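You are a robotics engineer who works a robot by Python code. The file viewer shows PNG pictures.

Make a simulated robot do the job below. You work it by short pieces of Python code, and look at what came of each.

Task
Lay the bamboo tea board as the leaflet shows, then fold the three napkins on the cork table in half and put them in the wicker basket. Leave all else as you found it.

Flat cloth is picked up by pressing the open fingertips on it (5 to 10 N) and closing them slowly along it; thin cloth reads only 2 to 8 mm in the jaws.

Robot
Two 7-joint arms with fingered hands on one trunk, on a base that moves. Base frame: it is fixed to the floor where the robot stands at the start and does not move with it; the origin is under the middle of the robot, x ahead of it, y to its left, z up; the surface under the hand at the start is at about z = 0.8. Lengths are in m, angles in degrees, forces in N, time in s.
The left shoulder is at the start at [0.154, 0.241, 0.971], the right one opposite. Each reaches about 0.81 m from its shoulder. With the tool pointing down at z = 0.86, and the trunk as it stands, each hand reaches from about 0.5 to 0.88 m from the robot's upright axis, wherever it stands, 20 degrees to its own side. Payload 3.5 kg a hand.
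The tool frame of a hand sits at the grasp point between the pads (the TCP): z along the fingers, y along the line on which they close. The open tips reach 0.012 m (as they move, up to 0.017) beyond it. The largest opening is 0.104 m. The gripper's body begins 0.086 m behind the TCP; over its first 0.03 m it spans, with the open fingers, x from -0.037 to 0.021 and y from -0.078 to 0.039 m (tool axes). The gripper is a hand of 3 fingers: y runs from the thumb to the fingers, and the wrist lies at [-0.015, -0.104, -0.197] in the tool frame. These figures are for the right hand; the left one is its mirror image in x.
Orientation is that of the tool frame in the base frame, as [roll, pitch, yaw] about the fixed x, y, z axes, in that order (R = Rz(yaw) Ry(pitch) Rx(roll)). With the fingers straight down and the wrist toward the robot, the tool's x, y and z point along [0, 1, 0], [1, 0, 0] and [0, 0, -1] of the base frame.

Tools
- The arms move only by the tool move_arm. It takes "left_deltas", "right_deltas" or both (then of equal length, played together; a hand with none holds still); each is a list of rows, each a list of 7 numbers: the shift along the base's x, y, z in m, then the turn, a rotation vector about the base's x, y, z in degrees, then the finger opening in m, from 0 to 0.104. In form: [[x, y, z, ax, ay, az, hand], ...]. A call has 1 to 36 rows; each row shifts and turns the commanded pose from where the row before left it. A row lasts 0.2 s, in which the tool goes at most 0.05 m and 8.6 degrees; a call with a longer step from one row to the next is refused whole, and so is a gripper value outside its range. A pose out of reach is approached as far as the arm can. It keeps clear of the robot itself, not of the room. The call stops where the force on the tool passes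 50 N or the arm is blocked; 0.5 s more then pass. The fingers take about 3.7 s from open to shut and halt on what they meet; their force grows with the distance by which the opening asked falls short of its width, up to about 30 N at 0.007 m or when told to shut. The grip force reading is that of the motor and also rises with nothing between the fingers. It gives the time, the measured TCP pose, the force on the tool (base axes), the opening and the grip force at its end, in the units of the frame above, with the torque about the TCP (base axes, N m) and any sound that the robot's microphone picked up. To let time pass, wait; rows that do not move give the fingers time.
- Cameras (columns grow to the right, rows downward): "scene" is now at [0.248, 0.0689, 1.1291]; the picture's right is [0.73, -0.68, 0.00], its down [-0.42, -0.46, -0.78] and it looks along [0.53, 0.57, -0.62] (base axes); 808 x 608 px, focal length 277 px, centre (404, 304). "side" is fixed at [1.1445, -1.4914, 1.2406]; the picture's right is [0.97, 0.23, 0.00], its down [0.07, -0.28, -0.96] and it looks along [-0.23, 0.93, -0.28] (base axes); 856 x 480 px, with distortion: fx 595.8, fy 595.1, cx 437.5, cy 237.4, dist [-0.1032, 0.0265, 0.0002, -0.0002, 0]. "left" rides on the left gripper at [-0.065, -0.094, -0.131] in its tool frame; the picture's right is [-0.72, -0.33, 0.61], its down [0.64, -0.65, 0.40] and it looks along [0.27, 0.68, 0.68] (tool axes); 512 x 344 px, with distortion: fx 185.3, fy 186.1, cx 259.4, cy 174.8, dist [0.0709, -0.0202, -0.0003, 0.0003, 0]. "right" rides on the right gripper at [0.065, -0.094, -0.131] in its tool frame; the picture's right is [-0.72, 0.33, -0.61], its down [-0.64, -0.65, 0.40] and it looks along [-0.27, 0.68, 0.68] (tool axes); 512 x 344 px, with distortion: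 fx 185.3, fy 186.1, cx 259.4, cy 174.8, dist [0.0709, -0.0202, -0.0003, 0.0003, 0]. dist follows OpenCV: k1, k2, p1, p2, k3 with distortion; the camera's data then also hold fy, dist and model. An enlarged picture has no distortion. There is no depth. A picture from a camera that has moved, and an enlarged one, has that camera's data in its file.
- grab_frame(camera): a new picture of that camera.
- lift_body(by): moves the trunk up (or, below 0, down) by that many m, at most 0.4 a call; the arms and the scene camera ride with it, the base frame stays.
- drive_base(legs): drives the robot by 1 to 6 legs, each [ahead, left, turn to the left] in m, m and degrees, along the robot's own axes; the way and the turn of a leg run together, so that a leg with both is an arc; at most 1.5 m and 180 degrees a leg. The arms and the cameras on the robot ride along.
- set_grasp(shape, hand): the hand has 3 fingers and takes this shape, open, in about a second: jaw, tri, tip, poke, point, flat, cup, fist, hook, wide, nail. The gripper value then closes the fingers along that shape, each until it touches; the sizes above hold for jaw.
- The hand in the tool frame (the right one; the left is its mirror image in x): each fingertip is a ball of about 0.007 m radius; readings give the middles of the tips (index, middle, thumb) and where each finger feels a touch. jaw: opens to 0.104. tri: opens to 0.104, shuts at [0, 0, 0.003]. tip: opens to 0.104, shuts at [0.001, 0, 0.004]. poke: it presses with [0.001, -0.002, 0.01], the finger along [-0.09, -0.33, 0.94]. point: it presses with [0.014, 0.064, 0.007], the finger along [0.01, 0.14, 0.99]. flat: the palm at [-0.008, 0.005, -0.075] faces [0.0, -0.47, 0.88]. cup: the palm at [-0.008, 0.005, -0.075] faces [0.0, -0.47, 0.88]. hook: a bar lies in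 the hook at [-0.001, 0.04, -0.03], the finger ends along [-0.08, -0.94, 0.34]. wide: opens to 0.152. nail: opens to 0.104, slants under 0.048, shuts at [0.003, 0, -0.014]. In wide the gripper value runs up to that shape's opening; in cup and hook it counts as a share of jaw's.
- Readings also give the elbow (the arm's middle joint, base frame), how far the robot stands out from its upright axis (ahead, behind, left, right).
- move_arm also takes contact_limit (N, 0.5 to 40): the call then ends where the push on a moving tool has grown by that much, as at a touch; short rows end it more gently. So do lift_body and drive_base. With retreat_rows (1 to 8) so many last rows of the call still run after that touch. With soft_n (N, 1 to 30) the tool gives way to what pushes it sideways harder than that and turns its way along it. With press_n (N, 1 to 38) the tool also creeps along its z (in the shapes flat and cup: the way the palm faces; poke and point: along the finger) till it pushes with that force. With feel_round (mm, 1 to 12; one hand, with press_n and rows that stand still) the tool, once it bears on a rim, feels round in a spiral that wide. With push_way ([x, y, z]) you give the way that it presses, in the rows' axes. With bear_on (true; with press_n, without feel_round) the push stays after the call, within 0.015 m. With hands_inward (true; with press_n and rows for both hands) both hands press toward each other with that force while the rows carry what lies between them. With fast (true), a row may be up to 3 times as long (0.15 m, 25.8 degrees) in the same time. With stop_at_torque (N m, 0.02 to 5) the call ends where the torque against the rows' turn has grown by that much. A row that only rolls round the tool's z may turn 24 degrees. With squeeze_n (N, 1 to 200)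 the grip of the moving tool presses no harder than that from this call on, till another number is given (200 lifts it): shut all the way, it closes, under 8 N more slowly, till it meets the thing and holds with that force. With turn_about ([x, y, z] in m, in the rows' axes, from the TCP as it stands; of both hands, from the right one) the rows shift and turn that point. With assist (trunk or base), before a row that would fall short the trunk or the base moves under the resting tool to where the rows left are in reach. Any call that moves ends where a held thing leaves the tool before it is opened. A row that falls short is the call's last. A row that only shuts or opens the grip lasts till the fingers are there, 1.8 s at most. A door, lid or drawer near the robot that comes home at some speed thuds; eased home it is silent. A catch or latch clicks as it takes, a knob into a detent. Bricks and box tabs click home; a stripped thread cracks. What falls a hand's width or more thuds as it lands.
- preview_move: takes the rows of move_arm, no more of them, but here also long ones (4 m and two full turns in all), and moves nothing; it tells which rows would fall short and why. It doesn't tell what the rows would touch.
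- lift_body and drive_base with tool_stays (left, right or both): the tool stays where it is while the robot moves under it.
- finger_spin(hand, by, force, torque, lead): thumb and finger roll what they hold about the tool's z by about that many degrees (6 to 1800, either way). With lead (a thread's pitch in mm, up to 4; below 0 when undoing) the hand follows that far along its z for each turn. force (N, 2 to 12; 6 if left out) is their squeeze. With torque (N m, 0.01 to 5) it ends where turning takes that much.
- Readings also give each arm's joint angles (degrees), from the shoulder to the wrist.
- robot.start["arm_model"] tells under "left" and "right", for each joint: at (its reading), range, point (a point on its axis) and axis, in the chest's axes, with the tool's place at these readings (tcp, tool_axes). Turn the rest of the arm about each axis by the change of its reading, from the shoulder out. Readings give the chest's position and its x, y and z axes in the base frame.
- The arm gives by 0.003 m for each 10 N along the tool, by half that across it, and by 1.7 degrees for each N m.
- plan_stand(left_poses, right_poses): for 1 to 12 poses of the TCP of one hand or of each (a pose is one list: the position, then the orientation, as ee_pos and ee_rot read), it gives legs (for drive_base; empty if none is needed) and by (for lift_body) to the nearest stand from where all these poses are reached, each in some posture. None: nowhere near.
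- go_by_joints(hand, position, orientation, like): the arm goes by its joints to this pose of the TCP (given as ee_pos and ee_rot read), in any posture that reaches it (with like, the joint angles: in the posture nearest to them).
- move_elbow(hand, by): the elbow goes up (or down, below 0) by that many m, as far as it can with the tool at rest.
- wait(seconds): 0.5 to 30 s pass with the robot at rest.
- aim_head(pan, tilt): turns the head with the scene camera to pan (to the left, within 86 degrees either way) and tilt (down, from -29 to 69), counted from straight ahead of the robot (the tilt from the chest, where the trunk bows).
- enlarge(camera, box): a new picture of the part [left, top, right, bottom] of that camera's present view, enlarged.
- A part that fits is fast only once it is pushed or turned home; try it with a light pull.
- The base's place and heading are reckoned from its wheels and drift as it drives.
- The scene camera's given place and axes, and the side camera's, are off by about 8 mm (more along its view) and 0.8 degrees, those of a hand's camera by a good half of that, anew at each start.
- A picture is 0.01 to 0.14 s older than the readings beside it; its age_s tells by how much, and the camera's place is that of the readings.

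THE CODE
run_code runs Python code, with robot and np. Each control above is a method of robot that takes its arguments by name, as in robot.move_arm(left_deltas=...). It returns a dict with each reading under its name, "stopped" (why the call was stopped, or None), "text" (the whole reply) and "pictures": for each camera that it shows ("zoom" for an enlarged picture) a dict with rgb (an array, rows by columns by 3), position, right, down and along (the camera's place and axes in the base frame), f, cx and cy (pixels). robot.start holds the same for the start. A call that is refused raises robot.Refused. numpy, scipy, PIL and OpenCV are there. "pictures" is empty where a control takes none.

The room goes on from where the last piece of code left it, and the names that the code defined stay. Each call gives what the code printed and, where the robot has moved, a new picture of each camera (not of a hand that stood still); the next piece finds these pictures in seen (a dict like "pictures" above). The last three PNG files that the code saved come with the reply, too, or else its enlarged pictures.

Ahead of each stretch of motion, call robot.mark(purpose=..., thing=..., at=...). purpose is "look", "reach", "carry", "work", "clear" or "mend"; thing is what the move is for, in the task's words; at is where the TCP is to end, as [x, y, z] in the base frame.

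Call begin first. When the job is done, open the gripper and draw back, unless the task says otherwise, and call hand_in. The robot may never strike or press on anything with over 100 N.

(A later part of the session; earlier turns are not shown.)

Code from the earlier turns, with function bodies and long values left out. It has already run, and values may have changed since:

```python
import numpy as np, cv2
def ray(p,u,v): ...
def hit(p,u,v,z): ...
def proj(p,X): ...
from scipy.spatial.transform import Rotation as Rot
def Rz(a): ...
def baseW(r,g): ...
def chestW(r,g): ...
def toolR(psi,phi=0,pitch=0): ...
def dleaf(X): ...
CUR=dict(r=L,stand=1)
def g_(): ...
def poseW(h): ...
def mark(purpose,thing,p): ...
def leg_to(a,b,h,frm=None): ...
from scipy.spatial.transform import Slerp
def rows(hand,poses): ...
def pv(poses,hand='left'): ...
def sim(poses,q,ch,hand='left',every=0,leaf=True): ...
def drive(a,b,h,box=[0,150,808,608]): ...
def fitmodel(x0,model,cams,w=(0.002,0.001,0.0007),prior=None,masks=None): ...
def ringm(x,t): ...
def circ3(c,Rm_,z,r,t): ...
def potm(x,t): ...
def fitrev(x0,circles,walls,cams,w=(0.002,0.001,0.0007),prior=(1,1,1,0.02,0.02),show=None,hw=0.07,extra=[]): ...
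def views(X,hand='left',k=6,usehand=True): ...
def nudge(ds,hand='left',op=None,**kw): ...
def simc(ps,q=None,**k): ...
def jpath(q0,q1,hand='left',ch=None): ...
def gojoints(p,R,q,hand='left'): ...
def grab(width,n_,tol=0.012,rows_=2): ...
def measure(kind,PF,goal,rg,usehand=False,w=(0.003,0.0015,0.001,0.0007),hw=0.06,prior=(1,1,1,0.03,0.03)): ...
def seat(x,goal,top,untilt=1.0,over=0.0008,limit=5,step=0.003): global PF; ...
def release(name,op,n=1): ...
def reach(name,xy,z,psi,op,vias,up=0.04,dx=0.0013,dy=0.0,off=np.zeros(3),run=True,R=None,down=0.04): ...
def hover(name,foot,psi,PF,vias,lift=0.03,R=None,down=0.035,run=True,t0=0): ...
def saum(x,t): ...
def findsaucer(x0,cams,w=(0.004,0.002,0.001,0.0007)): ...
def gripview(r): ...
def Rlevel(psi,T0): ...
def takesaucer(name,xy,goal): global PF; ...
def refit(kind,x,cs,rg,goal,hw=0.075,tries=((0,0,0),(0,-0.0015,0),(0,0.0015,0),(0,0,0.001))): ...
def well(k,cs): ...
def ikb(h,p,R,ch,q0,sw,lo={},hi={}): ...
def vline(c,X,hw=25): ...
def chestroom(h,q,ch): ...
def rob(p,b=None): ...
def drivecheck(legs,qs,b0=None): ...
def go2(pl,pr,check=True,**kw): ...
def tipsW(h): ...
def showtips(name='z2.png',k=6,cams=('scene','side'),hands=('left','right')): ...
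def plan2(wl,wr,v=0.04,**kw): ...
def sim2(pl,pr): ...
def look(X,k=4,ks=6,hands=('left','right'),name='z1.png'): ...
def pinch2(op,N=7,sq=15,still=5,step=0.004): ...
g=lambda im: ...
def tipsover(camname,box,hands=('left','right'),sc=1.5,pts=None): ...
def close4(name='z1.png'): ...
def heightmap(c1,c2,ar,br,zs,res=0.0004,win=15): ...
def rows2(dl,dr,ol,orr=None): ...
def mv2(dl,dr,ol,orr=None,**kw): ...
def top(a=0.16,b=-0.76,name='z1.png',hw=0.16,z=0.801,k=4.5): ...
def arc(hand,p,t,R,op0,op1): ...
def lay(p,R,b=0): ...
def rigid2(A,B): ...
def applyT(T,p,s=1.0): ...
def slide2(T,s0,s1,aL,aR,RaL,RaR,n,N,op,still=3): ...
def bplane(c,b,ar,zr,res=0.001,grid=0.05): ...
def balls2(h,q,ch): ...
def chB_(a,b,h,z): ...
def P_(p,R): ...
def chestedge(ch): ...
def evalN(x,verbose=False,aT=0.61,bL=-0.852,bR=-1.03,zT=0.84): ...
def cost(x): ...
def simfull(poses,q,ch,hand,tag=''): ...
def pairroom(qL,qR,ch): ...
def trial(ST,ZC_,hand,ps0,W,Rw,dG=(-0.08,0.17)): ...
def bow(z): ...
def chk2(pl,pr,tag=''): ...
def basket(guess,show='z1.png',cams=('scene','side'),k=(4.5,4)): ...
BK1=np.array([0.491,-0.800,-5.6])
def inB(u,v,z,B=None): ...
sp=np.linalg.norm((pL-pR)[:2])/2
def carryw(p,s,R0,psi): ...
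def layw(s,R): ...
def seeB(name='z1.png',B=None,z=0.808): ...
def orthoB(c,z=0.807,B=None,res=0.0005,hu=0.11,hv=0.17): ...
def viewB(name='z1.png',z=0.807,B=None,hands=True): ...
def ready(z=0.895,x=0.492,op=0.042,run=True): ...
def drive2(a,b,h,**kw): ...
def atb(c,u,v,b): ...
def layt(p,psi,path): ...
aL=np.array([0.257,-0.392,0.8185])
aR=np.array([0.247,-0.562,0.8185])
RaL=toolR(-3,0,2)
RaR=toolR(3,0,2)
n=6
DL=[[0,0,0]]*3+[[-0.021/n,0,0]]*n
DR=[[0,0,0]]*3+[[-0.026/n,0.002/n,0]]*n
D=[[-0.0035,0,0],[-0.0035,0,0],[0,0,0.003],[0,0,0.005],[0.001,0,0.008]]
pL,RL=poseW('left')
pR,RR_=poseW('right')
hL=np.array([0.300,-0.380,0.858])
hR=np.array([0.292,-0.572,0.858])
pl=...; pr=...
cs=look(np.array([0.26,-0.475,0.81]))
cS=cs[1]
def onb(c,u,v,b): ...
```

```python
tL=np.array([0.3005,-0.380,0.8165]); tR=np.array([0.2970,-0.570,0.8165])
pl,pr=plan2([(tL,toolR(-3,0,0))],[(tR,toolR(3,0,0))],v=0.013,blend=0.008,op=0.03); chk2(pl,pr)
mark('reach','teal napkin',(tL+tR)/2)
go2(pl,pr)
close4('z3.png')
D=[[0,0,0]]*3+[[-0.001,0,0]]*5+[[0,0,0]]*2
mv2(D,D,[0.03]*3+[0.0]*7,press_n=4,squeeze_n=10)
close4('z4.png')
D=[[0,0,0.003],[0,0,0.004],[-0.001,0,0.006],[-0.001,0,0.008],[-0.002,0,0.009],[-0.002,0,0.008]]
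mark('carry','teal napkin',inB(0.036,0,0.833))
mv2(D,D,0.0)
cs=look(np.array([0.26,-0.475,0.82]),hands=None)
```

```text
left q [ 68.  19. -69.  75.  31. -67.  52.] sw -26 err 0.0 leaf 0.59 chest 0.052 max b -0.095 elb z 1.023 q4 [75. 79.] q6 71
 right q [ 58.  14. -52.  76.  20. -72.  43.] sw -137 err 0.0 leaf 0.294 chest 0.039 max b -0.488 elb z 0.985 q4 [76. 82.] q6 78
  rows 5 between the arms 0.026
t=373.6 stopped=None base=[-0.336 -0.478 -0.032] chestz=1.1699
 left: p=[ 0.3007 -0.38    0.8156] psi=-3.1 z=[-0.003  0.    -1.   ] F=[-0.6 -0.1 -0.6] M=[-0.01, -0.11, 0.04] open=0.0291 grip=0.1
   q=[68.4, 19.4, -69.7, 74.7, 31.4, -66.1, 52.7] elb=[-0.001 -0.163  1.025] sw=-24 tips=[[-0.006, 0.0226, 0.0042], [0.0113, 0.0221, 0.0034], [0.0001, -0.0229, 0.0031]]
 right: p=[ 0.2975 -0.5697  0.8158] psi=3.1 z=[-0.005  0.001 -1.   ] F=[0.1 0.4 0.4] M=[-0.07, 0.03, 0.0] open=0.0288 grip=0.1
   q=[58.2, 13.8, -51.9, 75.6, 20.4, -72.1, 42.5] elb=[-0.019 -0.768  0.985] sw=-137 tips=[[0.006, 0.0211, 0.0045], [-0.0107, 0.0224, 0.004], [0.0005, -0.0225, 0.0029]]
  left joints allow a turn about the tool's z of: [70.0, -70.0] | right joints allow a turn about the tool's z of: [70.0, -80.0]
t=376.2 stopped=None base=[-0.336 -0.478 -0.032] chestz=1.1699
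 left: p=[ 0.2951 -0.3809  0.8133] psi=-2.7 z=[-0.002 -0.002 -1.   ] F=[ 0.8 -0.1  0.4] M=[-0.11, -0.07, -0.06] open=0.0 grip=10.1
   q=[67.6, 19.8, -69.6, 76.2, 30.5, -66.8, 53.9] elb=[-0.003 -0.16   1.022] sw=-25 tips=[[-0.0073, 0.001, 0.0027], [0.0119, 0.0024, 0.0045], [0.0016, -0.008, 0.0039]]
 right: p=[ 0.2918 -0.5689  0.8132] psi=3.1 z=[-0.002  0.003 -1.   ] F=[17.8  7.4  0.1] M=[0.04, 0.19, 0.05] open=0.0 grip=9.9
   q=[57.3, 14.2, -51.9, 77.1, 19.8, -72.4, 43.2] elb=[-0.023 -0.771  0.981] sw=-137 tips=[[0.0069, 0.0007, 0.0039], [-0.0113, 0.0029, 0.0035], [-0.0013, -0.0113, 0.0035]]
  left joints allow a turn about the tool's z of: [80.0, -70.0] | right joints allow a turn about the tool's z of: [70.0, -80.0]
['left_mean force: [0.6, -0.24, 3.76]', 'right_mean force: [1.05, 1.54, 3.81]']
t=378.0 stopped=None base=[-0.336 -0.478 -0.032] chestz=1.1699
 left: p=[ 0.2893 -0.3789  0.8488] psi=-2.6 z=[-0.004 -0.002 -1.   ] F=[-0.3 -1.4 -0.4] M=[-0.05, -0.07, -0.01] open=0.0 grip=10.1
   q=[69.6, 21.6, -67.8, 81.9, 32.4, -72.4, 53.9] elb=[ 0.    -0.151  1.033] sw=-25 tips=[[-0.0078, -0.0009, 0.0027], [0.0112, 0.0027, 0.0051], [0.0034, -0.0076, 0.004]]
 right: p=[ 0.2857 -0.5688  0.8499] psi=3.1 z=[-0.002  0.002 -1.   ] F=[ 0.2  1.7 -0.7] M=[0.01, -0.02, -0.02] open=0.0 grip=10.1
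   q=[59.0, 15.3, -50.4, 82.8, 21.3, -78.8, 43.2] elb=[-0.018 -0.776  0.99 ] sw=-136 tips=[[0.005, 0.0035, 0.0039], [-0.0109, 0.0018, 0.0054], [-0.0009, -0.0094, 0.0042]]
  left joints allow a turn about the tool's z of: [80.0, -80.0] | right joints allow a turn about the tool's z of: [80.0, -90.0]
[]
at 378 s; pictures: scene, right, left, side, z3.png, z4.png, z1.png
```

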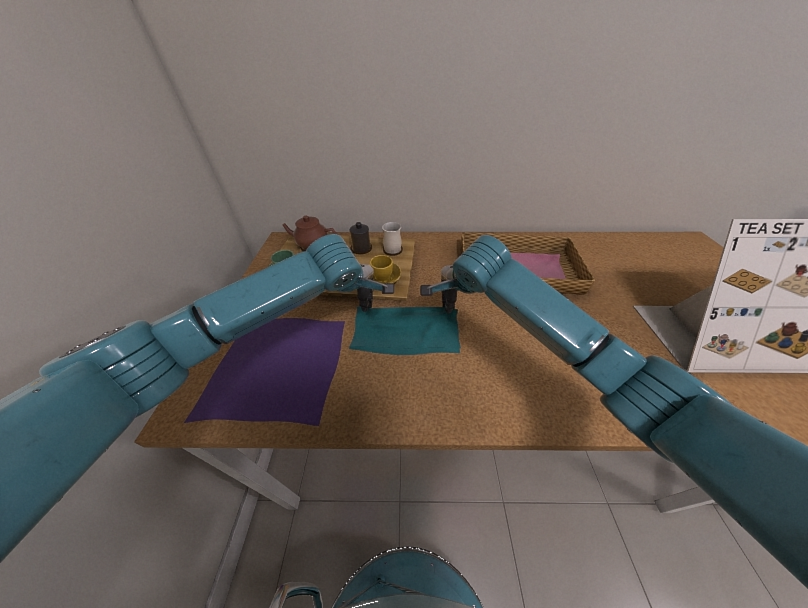

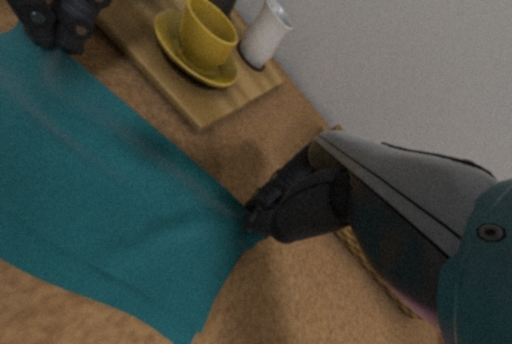

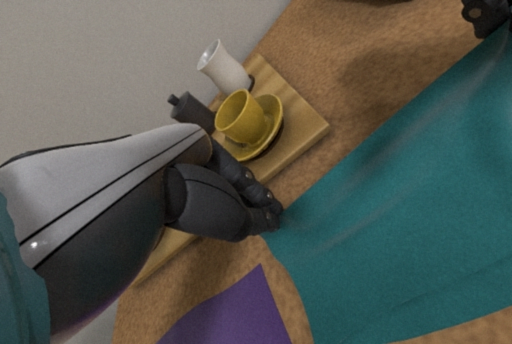

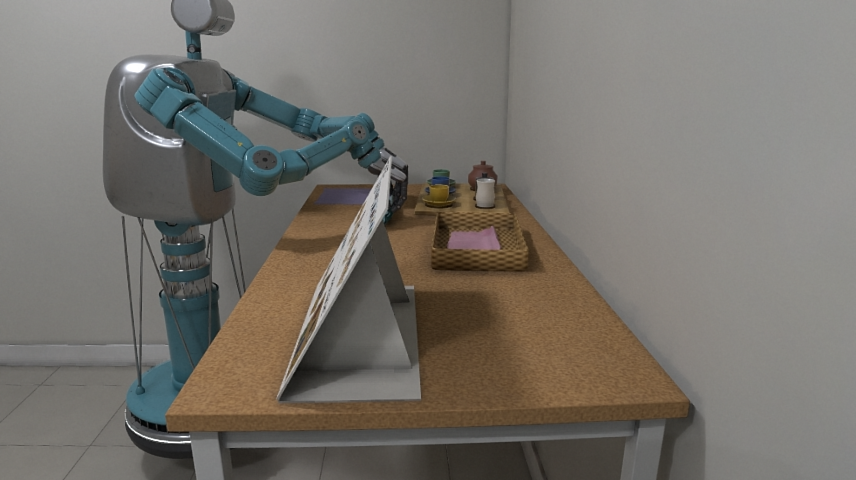

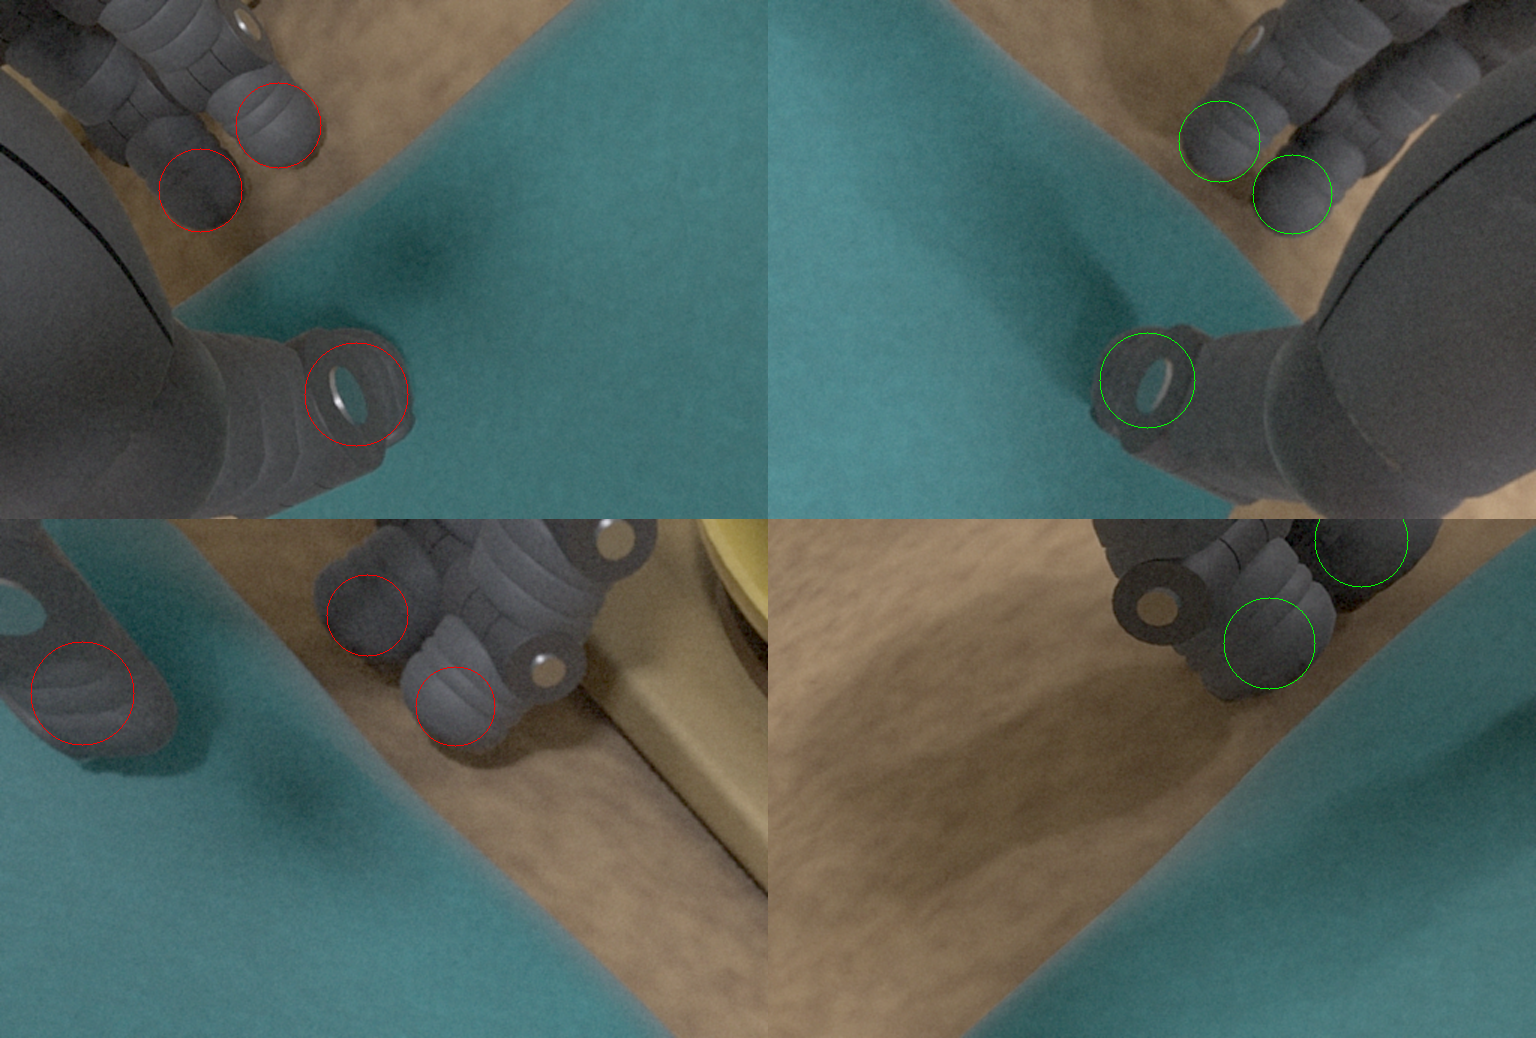

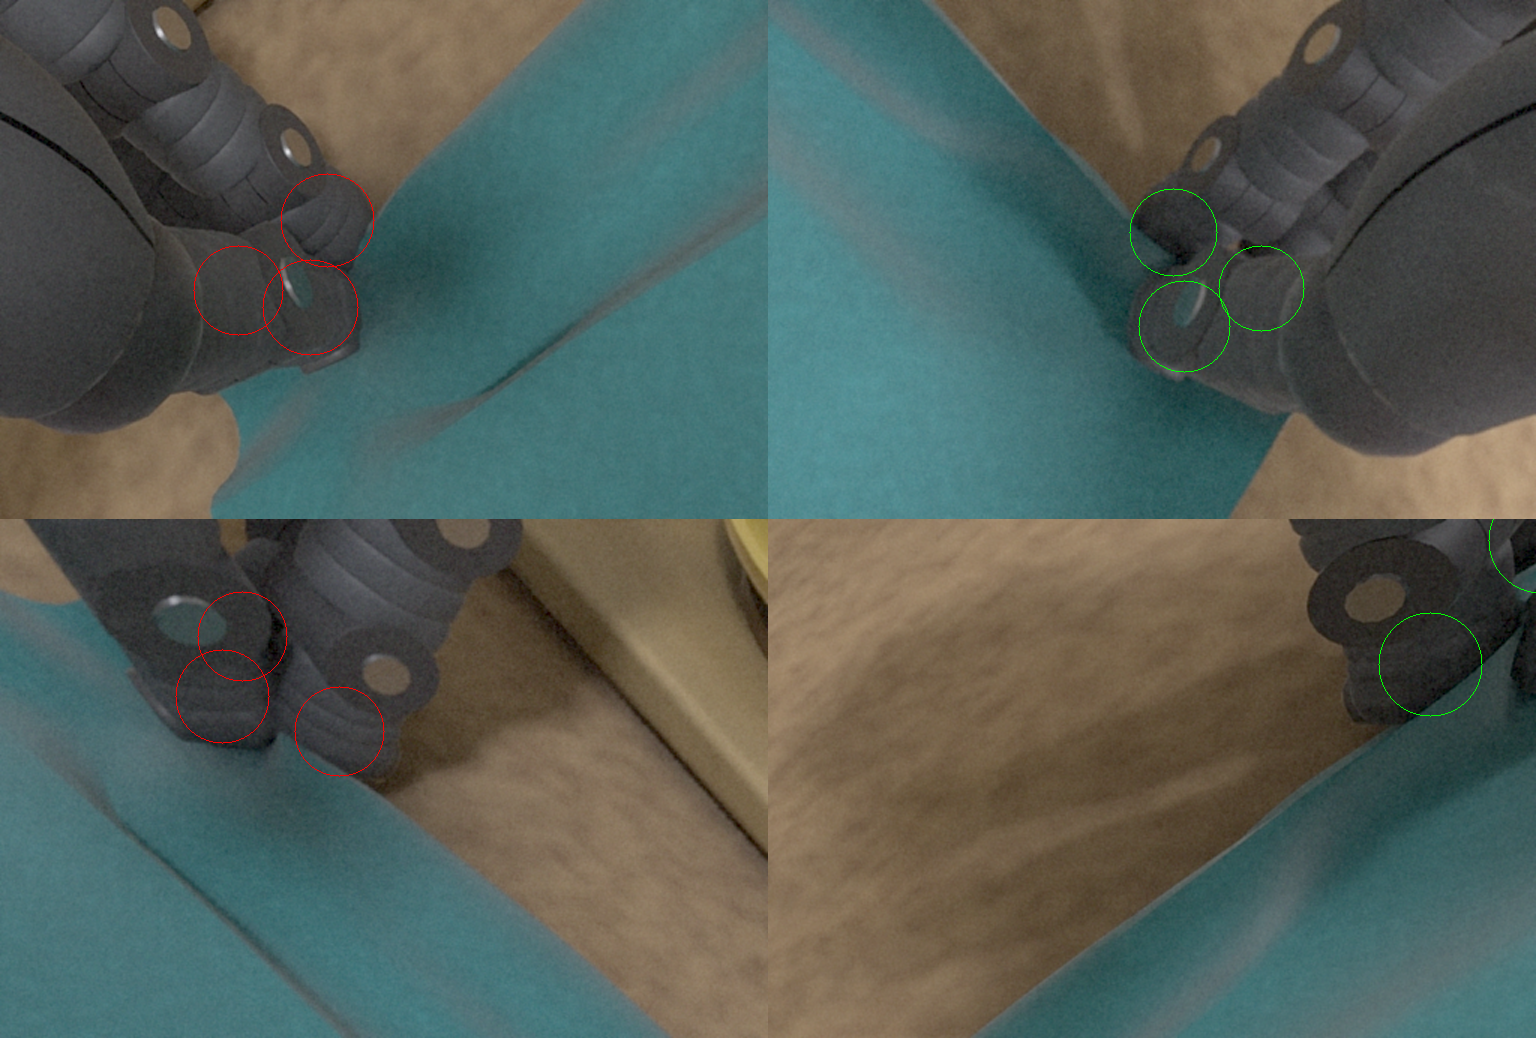

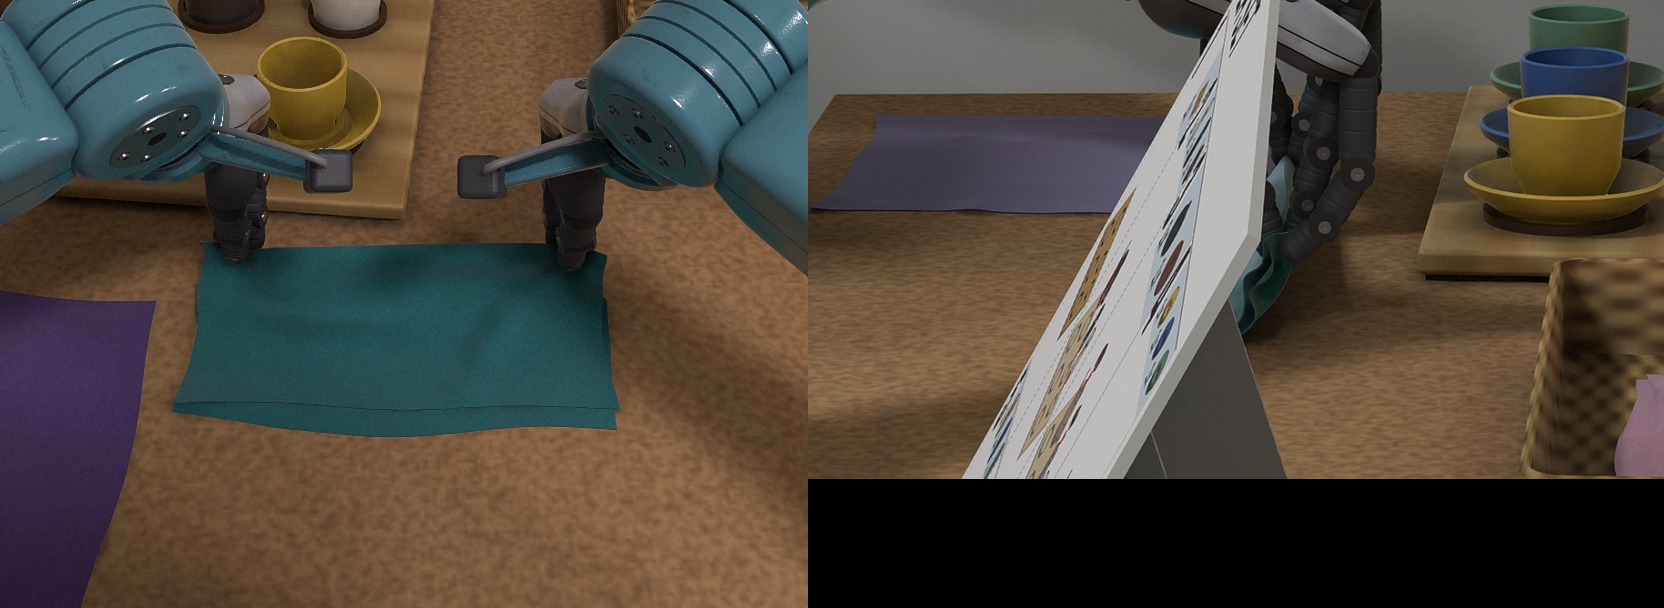

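```python
ST=(-0.228,-0.764,-6)
def toRob(p,st): return np.r_[Rz(np.radians(-st[2]))[:2,:2]@(np.array(p[:2])-st[:2]),p[2]]
sp=0.0938
pL,RL=poseW('left'); pR,RR_=poseW('right'); b=baseW(CUR['r'],g_())
W={}
for h,s,p,R in (('left',1,pL,RL),('right',-1,pR,RR_)):
    t=rob(toRob(inB(-0.135,s*sp,0.995),ST)); Rt=toolR(b[2]-3*s,0,22)
    Rh=Slerp([0,1],Rot.from_matrix([R,Rt]))(0.55).as_matrix()
    W[h]=[(np.array([0.255,p[1]+0.008-s*0.001,0.92]),Rh),(t,Rt)]; print(h,np.round(t,3))
pl,pr=plan2(W['left'],W['right'],v=0.022,blend=0.015,op=0.0); chk2(pl,pr)
print([np.round(np.linalg.norm(a[0]-b_[0]),4) for a,b_ in zip(pl,pr)])
ch0=chestW(CUR['r'],g_()); qL=np.array(CUR['r']['left_joint angles']); qR=np.array(CUR['r']['right_joint angles'])
qL=simfull(pl,qL,ch0,'left'); qR=simfull(pr,qR,ch0,'right')
for s in np.linspace(0,1,6):
    st=np.array([b[0],b[1],b[2]])*(1-s)+np.array(ST)*s; ch=chB_(*st,1.1696)
    X,rr,_,_=balls2('right',qR,ch); print(np.round(st,3),'leaf',round((dleaf(X)-rr).min(),3))
```

```text
left [ 0.247 -0.346  0.995]
right [ 0.248 -0.534  0.995]
 left q [ 72.  37. -63. 118.  20. -83.  64.] sw -23 err 0.0 leaf 0.593 chest 0.058 max b -0.012 elb z 1.034 q4 [ 83. 118.] q6 83
 right q [ 61.  17. -52. 112.   6. -93.  53.] sw -137 err 0.0 leaf 0.284 chest 0.043 max b -0.454 elb z 0.984 q4 [ 84. 112.] q6 93
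  rows 10 between the arms 0.026
[np.float64(0.1899), np.float64(0.1894), np.float64(0.1889), np.float64(0.1883), np.float64(0.1878), np.float64(0.1875), np.float64(0.1875), np.float64(0.1875), np.float64(0.1876), np.float64(0.1876)]
 left q [ 72.  37. -63. 118.  20. -83.  64.] sw -23 err 0.0 leaf 0.593 chest 0.058 max b -0.012 elb z 1.034 q4 [ 83. 118.] q6 83
 right q [ 61.  17. -52. 112.   6. -93.  53.] sw -137 err 0.0 leaf 0.284 chest 0.043 max b -0.454 elb z 0.984 q4 [ 84. 112.] q6 93
[-0.336 -0.478 -0.032] leaf 0.293
[-0.315 -0.535 -1.226] leaf 0.237
[-0.293 -0.592 -2.419] leaf 0.187
[-0.271 -0.65  -3.613] leaf 0.145
[-0.25  -0.707 -4.806] leaf 0.118
[-0.228 -0.764 -6.   ] leaf 0.105
at 378 s; pictures: none, as the robot has not moved
```

```python
print([j['range'] for j in robot.start['arm_model']['right']['joints']] if 'joints' in robot.start['arm_model']['right'] else robot.start['arm_model']['right'].keys())
mark('carry','teal napkin',inB(0.036,0,0.833))
go2(pl,pr)
r=CUR['r']
drivecheck([leg_to(*ST)],{'left':np.array(r['left_joint angles']),'right':np.array(r['right_joint angles'])})
cs=look(np.array([0.25,-0.44,0.93]),k=3,ks=4,hands=None)
```

```text
dict_keys(['at', 'range', 'point', 'axis', 'slides', 'tcp', 'tool_axes'])
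t=380.6 stopped=None base=[-0.336 -0.478 -0.032] chestz=1.1702
 left: p=[ 0.2469 -0.3461  0.995 ] psi=-3.2 z=[ 0.373 -0.013 -0.928] F=[-0.9 -0.6 -0.7] M=[0.01, -0.14, 0.07] open=0.0 grip=10.0
   q=[72.4, 37.6, -64.1, 118.3, 20.6, -83.2, 64.8] elb=[-0.026 -0.074  1.064] sw=-22 tips=[[-0.0078, -0.0009, 0.0027], [0.0106, 0.003, 0.0038], [0.0034, -0.0076, 0.004]]
 right: p=[ 0.2485 -0.5341  0.9946] psi=2.9 z=[ 0.37   0.013 -0.929] F=[-0.8  0.4 -0.7] M=[0.04, -0.11, -0.06] open=0.0 grip=10.6
   q=[61.6, 16.6, -52.2, 111.5, 6.4, -92.8, 52.8] elb=[-0.011 -0.783  1.001] sw=-137 tips=[[0.005, 0.0035, 0.0039], [-0.0109, 0.0018, 0.0054], [-0.0009, -0.0094, 0.0042]]
  left joints allow a turn about the tool's z of: [220.0, -40.0] | right joints allow a turn about the tool's z of: [70.0, -220.0]
end [-0.228 -0.764 -6.002] leaf room 0.156 axis amax -0.228 arms max b -0.025 max a 0.425
at 381 s; pictures: scene, right, left, side, z1.png
```

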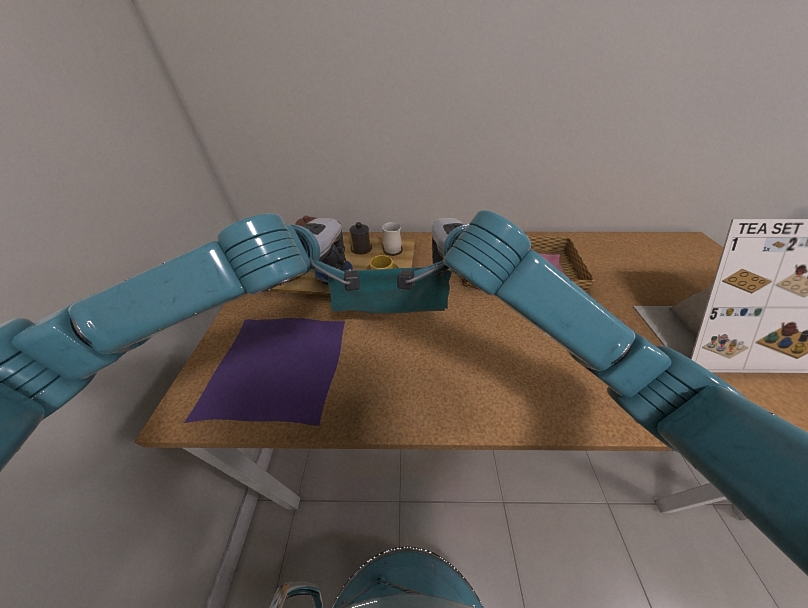

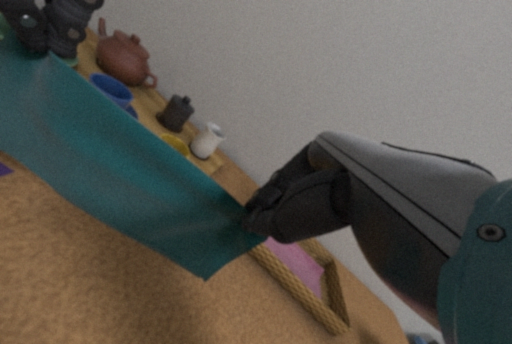

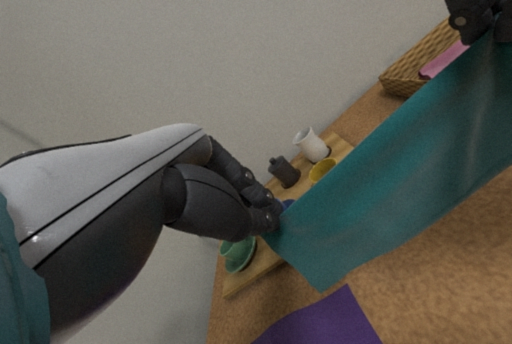

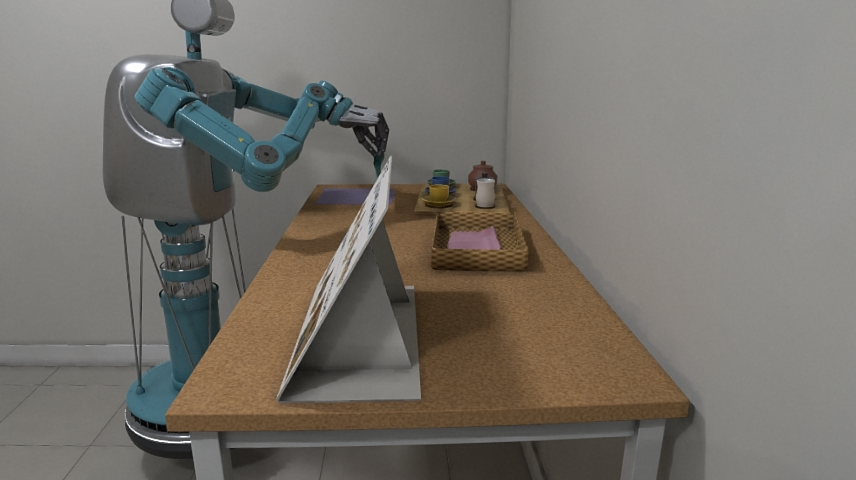

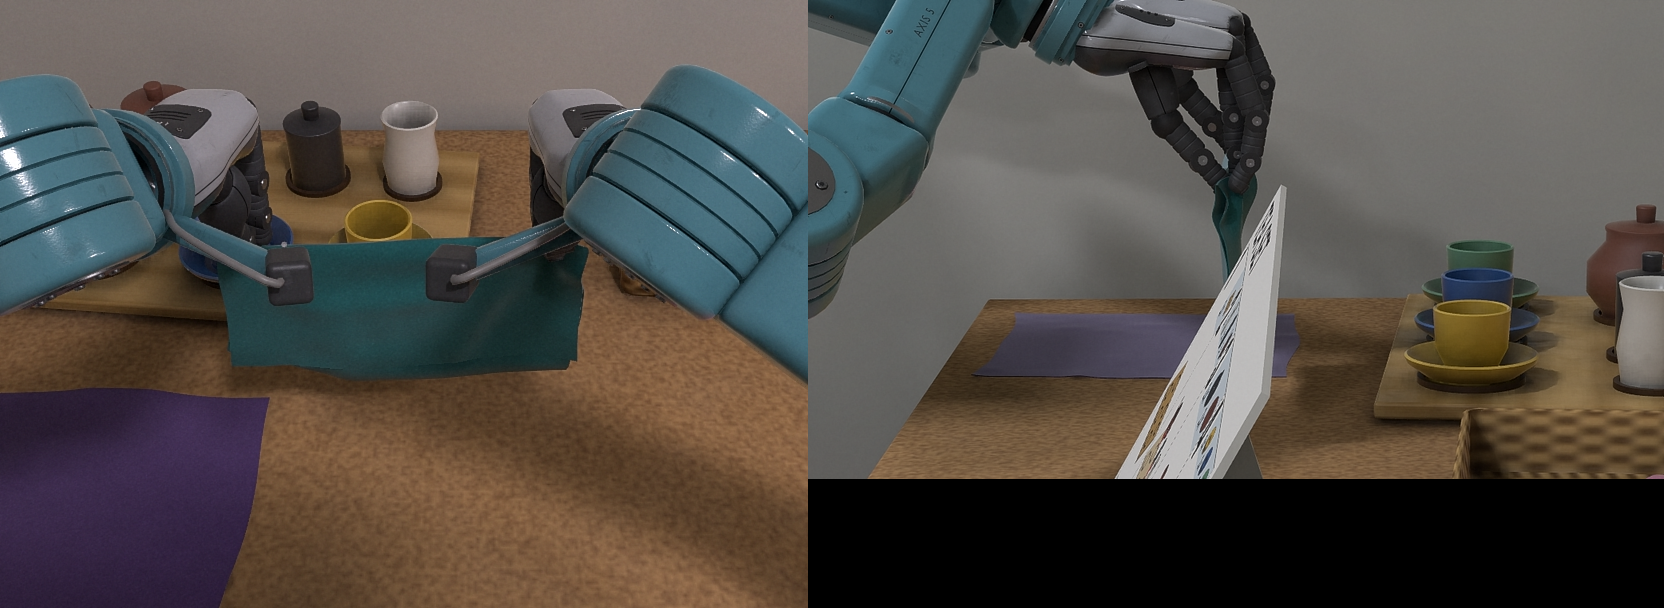

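```python
mark('carry','teal napkin',inB(0.036,0,0.833))
drive2(*ST)
cs=look(inB(-0.1,0,0.9),k=3,ks=3.5,hands=None)
basket(BK1,'z2.png')
```

```text
[0.1231, -0.2801, -5.97] None
localize n 87 inl 87 med 0.07 span [0.525 1.   ] base [-0.2231 -0.7651 -5.7138] change [ 0.0017 -0.0009  0.2183]
t=383.3 stopped=None base=[-0.223 -0.765 -5.714] chestz=1.1702
 left: p=[ 0.3673 -0.6891  0.9945] psi=-9.2 z=[ 0.369 -0.052 -0.928] F=[-1.1 -0.4 -0.8] M=[-0.01, -0.17, 0.05] open=0.0 grip=9.9
   q=[72.3, 37.5, -64.1, 118.3, 20.6, -83.2, 64.8] elb=[ 0.125 -0.39   1.064] sw=-22 tips=[[-0.0078, -0.0009, 0.0027], [0.0106, 0.003, 0.0038], [0.0034, -0.0076, 0.004]]
 right: p=[ 0.3496 -0.8762  0.9942] psi=-3.2 z=[ 0.369 -0.018 -0.929] F=[-0.6  1.2 -0.6] M=[-0.05, -0.09, -0.11] open=0.0 grip=10.1
   q=[61.4, 16.7, -52.0, 111.7, 6.4, -92.6, 52.9] elb=[ 0.065 -1.097  1.001] sw=-137 tips=[[0.005, 0.0035, 0.0039], [-0.0115, 0.0011, 0.0049], [-0.0006, -0.0087, 0.0043]]
at 385 s; pictures: scene, right, left, side, z0.png, z1.png, z2.png
```

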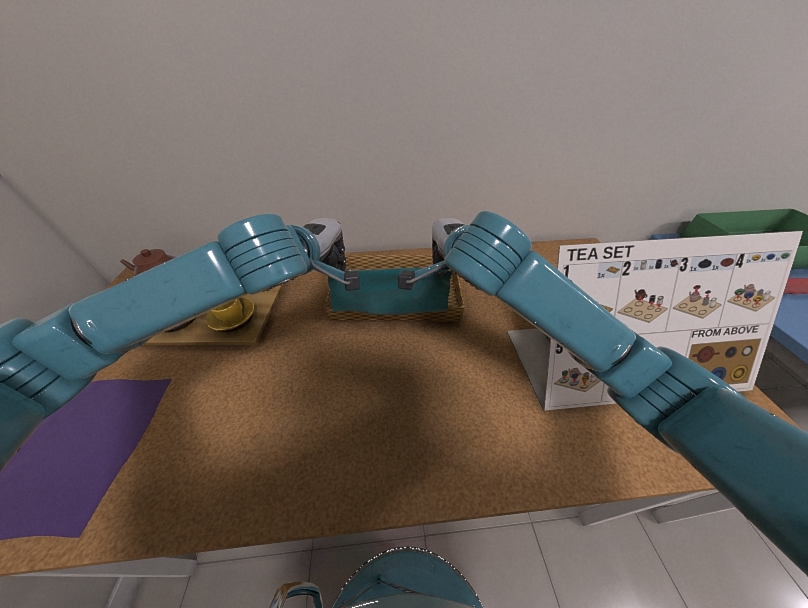

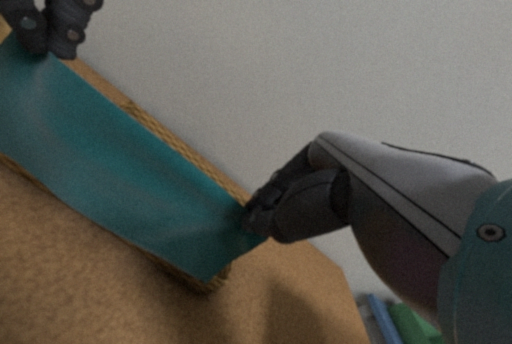

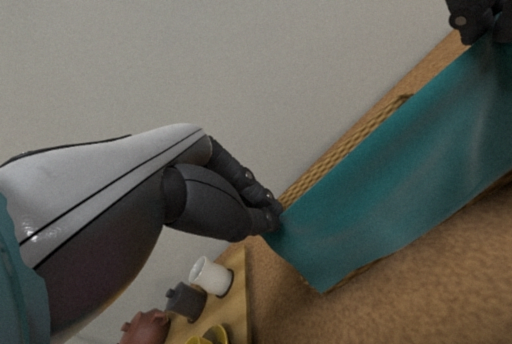

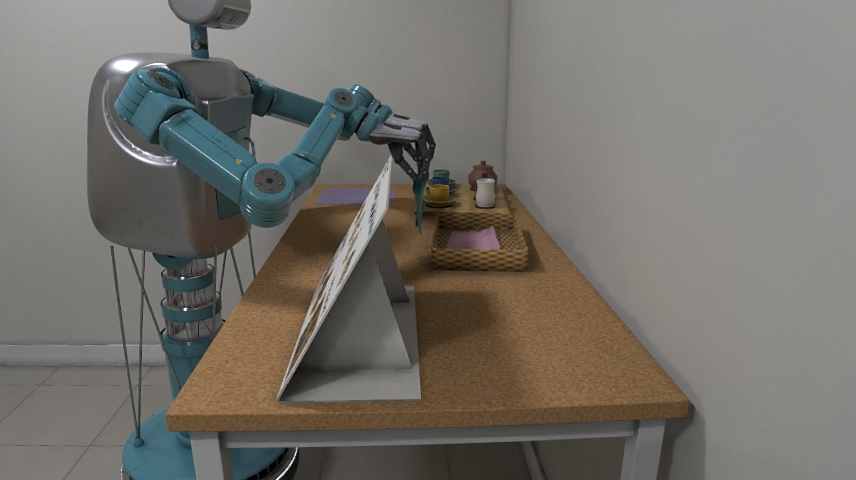

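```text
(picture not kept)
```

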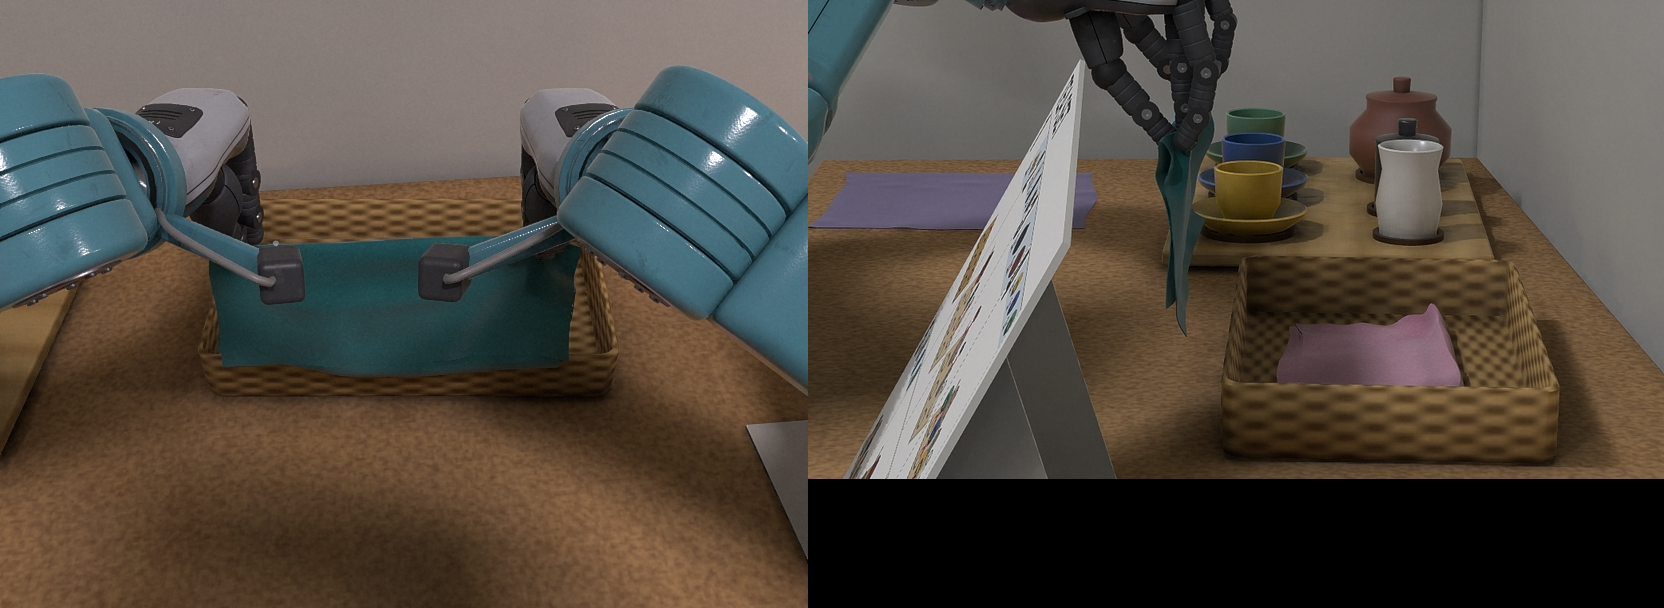

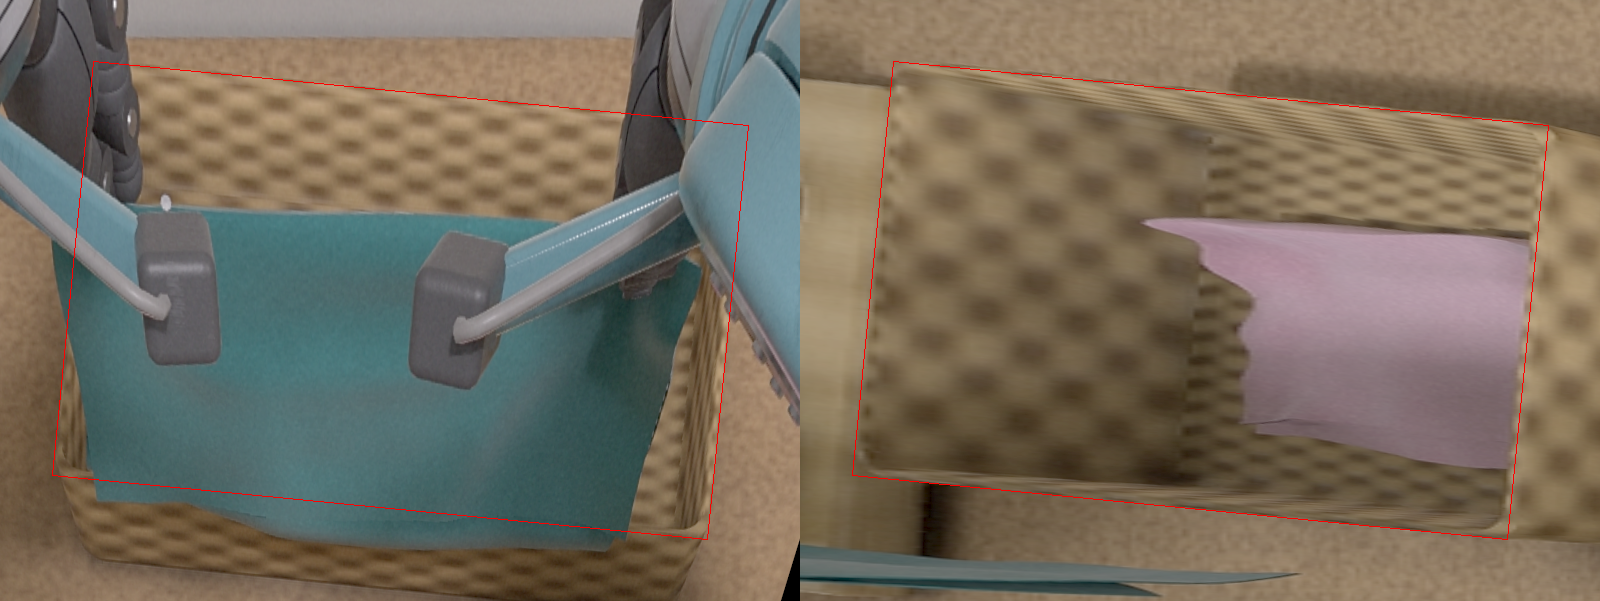

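```python
cS=cs[1]
def toB(p,B=None):
    B=BK1 if B is None else B; return np.r_[Rz(np.radians(-B[2]))[:2,:2]@(np.array(p[:2])-B[:2]),p[2]]
print('TCP',np.round(toB(poseW('left')[0]),4),np.round(toB(poseW('right')[0]),4))
for nm,(u,v),b in (('far R corner',(1186-808,335),-0.905),('near R corner',(1169-808,308),-0.905),('pink L corner top',(1432-808,305),-0.68),('pink loop R',(1448-808,372),-0.88)):
    print(nm,np.round(toB(onb(cS,u,v,b)),4))
for nm,(u,v) in (('pink low edge L',(1291-808,326)),('pink top edge L',(1297-808,324)),('pink edge R',(1278-808,380))):
    print(nm,np.round(toB(hit(cS,u,v,0.809)),4))
path=((-0.10,0.992),(-0.082,0.975),(-0.072,0.953),(-0.045,0.936),(-0.018,0.917),(0.010,0.890),(0.038,0.858),(0.057,0.836))
W={}
for h,s in (('left',1),('right',-1)):
    W[h]=[(inB(u,s*sp,z),toolR(-5.6-3*s,0,22)) for u,z in path]
pl,pr=plan2(W['left'],W['right'],v=[0.02,0.016,0.014,0.012,0.012,0.012,0.012,0.012],blend=0.006,op=0.0); chk2(pl,pr)
print(robot.preview_move(left_deltas=rows('left',pl),right_deltas=rows('right',pr))['text'])
print(np.round([toB(p[0])[[0,2]] for p in pl],3).tolist())
```

```text
TCP [-0.1339  0.0983  0.9945] [-0.1333 -0.0896  0.9942]
far R corner [-0.1281 -0.1181  0.8672]
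near R corner [-0.1388 -0.1191  0.8851]
pink L corner top [0.0419 0.1247 0.8237]
pink loop R [ 0.0418 -0.0763  0.833 ]
pink low edge L [-0.0637  0.1116  0.809 ]
pink top edge L [-0.0593  0.1174  0.809 ]
pink edge R [-0.0707 -0.0243  0.809 ]
 left q [ 73.   9. -70.  40.  16. -32.  55.] sw -24 err 0.0 leaf 0.286 chest 0.031 max b -0.333 elb z 1.039 q4 [ 40. 116.] q6 82
 right q [ 73.  -7. -54.  23.   3. -29.  50.] sw -138 err 0.0 leaf 0.05 chest 0.004 max b -0.785 elb z 1.0 q4 [ 23. 109.] q6 90
  rows 21 between the arms 0.028
every row is in reach
left fingertips at the last pose, as now bent (base frame): [[0.96, -0.081, 0.833], [0.963, -0.063, 0.833], [0.953, -0.071, 0.829]]
right fingertips at the last pose, as now bent (base frame): [[0.988, -0.254, 0.833], [0.99, -0.27, 0.832], [0.978, -0.261, 0.829]]
[[-0.123, 0.994], [-0.104, 0.992], [-0.091, 0.983], [-0.081, 0.972], [-0.075, 0.96], [-0.068, 0.95], [-0.058, 0.944], [-0.048, 0.938], [-0.038, 0.931], [-0.029, 0.924], [-0.019, 0.918], [-0.011, 0.91], [-0.002, 0.902], [0.006, 0.894], [0.014, 0.885], [0.022, 0.876], [0.03, 0.868], [0.037, 0.859], [0.045, 0.85], [0.053, 0.841], [0.057, 0.836]]
at 385 s; pictures: scene, side
```

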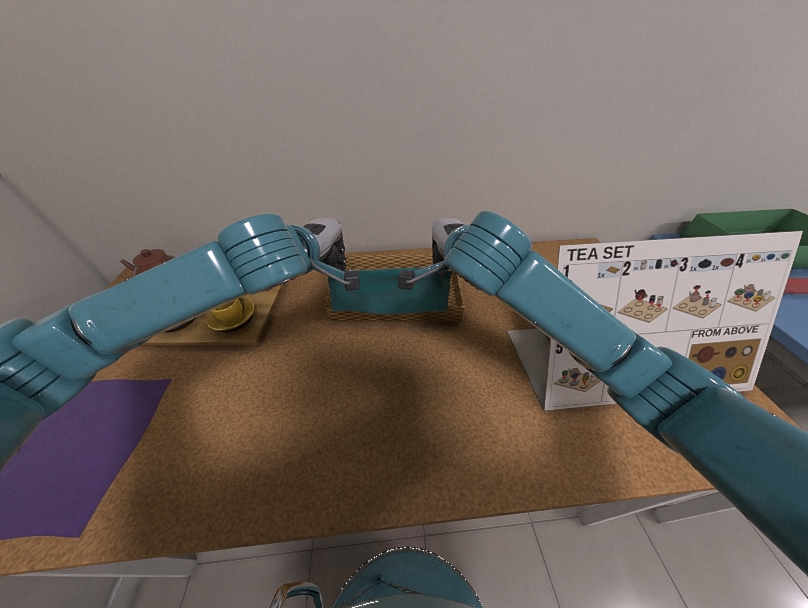

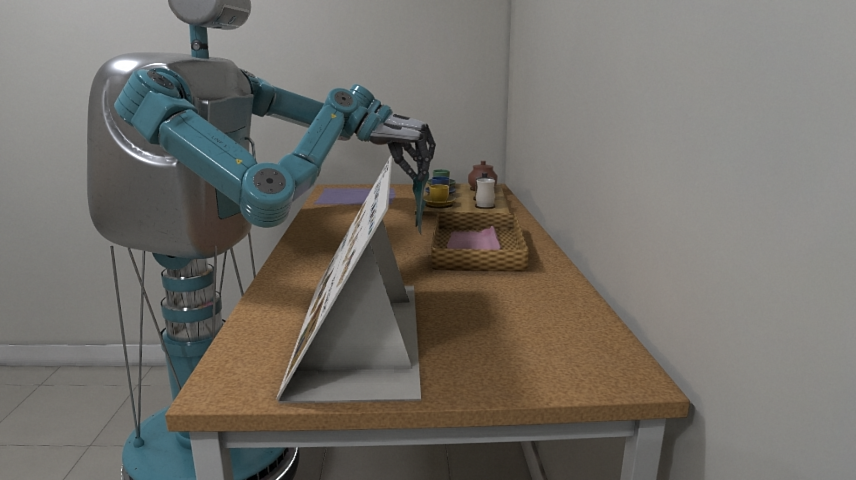

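```python
path=((-0.090,0.996,22),(-0.079,0.975,22),(-0.073,0.951,22),(-0.046,0.934,22),(-0.019,0.915,23),(0.009,0.888,24),(0.036,0.857,25),(0.054,0.836,26))
W={}
for h,s in (('left',1),('right',-1)):
    W[h]=[(inB(u,s*sp,z),toolR(-5.6-3*s,0,pt)) for u,z,pt in path]
pl,pr=plan2(W['left'],W['right'],v=[0.02,0.016,0.014,0.012,0.012,0.012,0.012,0.012],blend=0.006,op=0.0); chk2(pl,pr)
mark('carry','teal napkin',inB(0.054,0,0.836))
go2(pl,pr)
cs=look(inB(0,0,0.83),k=4,ks=5)
viewB('z3.png',z=0.812)
```

```text
left q [ 70.  11. -69.  45.   6. -32.  63.] sw -25 err 0.0 leaf 0.286 chest 0.035 max b -0.333 elb z 1.03 q4 [ 45. 116.] q6 82
 right q [ 68.  -3. -55.  33.  -6. -31.  58.] sw -137 err 0.0 leaf 0.049 chest 0.008 max b -0.785 elb z 0.998 q4 [ 33. 109.] q6 91
  rows 21 between the arms 0.028
t=390.1 stopped=None base=[-0.223 -0.766 -5.714] chestz=1.1702
 left: p=[ 0.5535 -0.7126  0.836 ] psi=-8.7 z=[ 0.431 -0.062 -0.9  ] F=[-0.8  0.2 -0.2] M=[-0.09, -0.1, -0.02] open=0.0 grip=10.2
   q=[69.4, 10.5, -66.7, 44.9, 5.5, -32.1, 61.1] elb=[ 0.146 -0.528  1.028] sw=-27 tips=[[-0.0078, -0.0009, 0.0027], [0.0106, 0.003, 0.0038], [0.0034, -0.0076, 0.004]]
 right: p=[ 0.5354 -0.899   0.8355] psi=-2.5 z=[ 0.438 -0.015 -0.899] F=[-0.9  1.8 -0.2] M=[-0.08, -0.08, -0.17] open=0.0 grip=9.7
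   q=[68.0, -2.9, -53.4, 33.2, -6.3, -30.9, 57.2] elb=[ 0.096 -0.997  1.027] sw=-136 tips=[[0.005, 0.0035, 0.0039], [-0.0115, 0.0011, 0.0049], [-0.0006, -0.0087, 0.0043]]
  left joints allow a turn about the tool's z of: [20.0, -40.0] | right joints allow a turn about the tool's z of: [20.0, -20.0]
at 390 s; pictures: scene, right, left, side, z1.png, z2.png, z3.png
```

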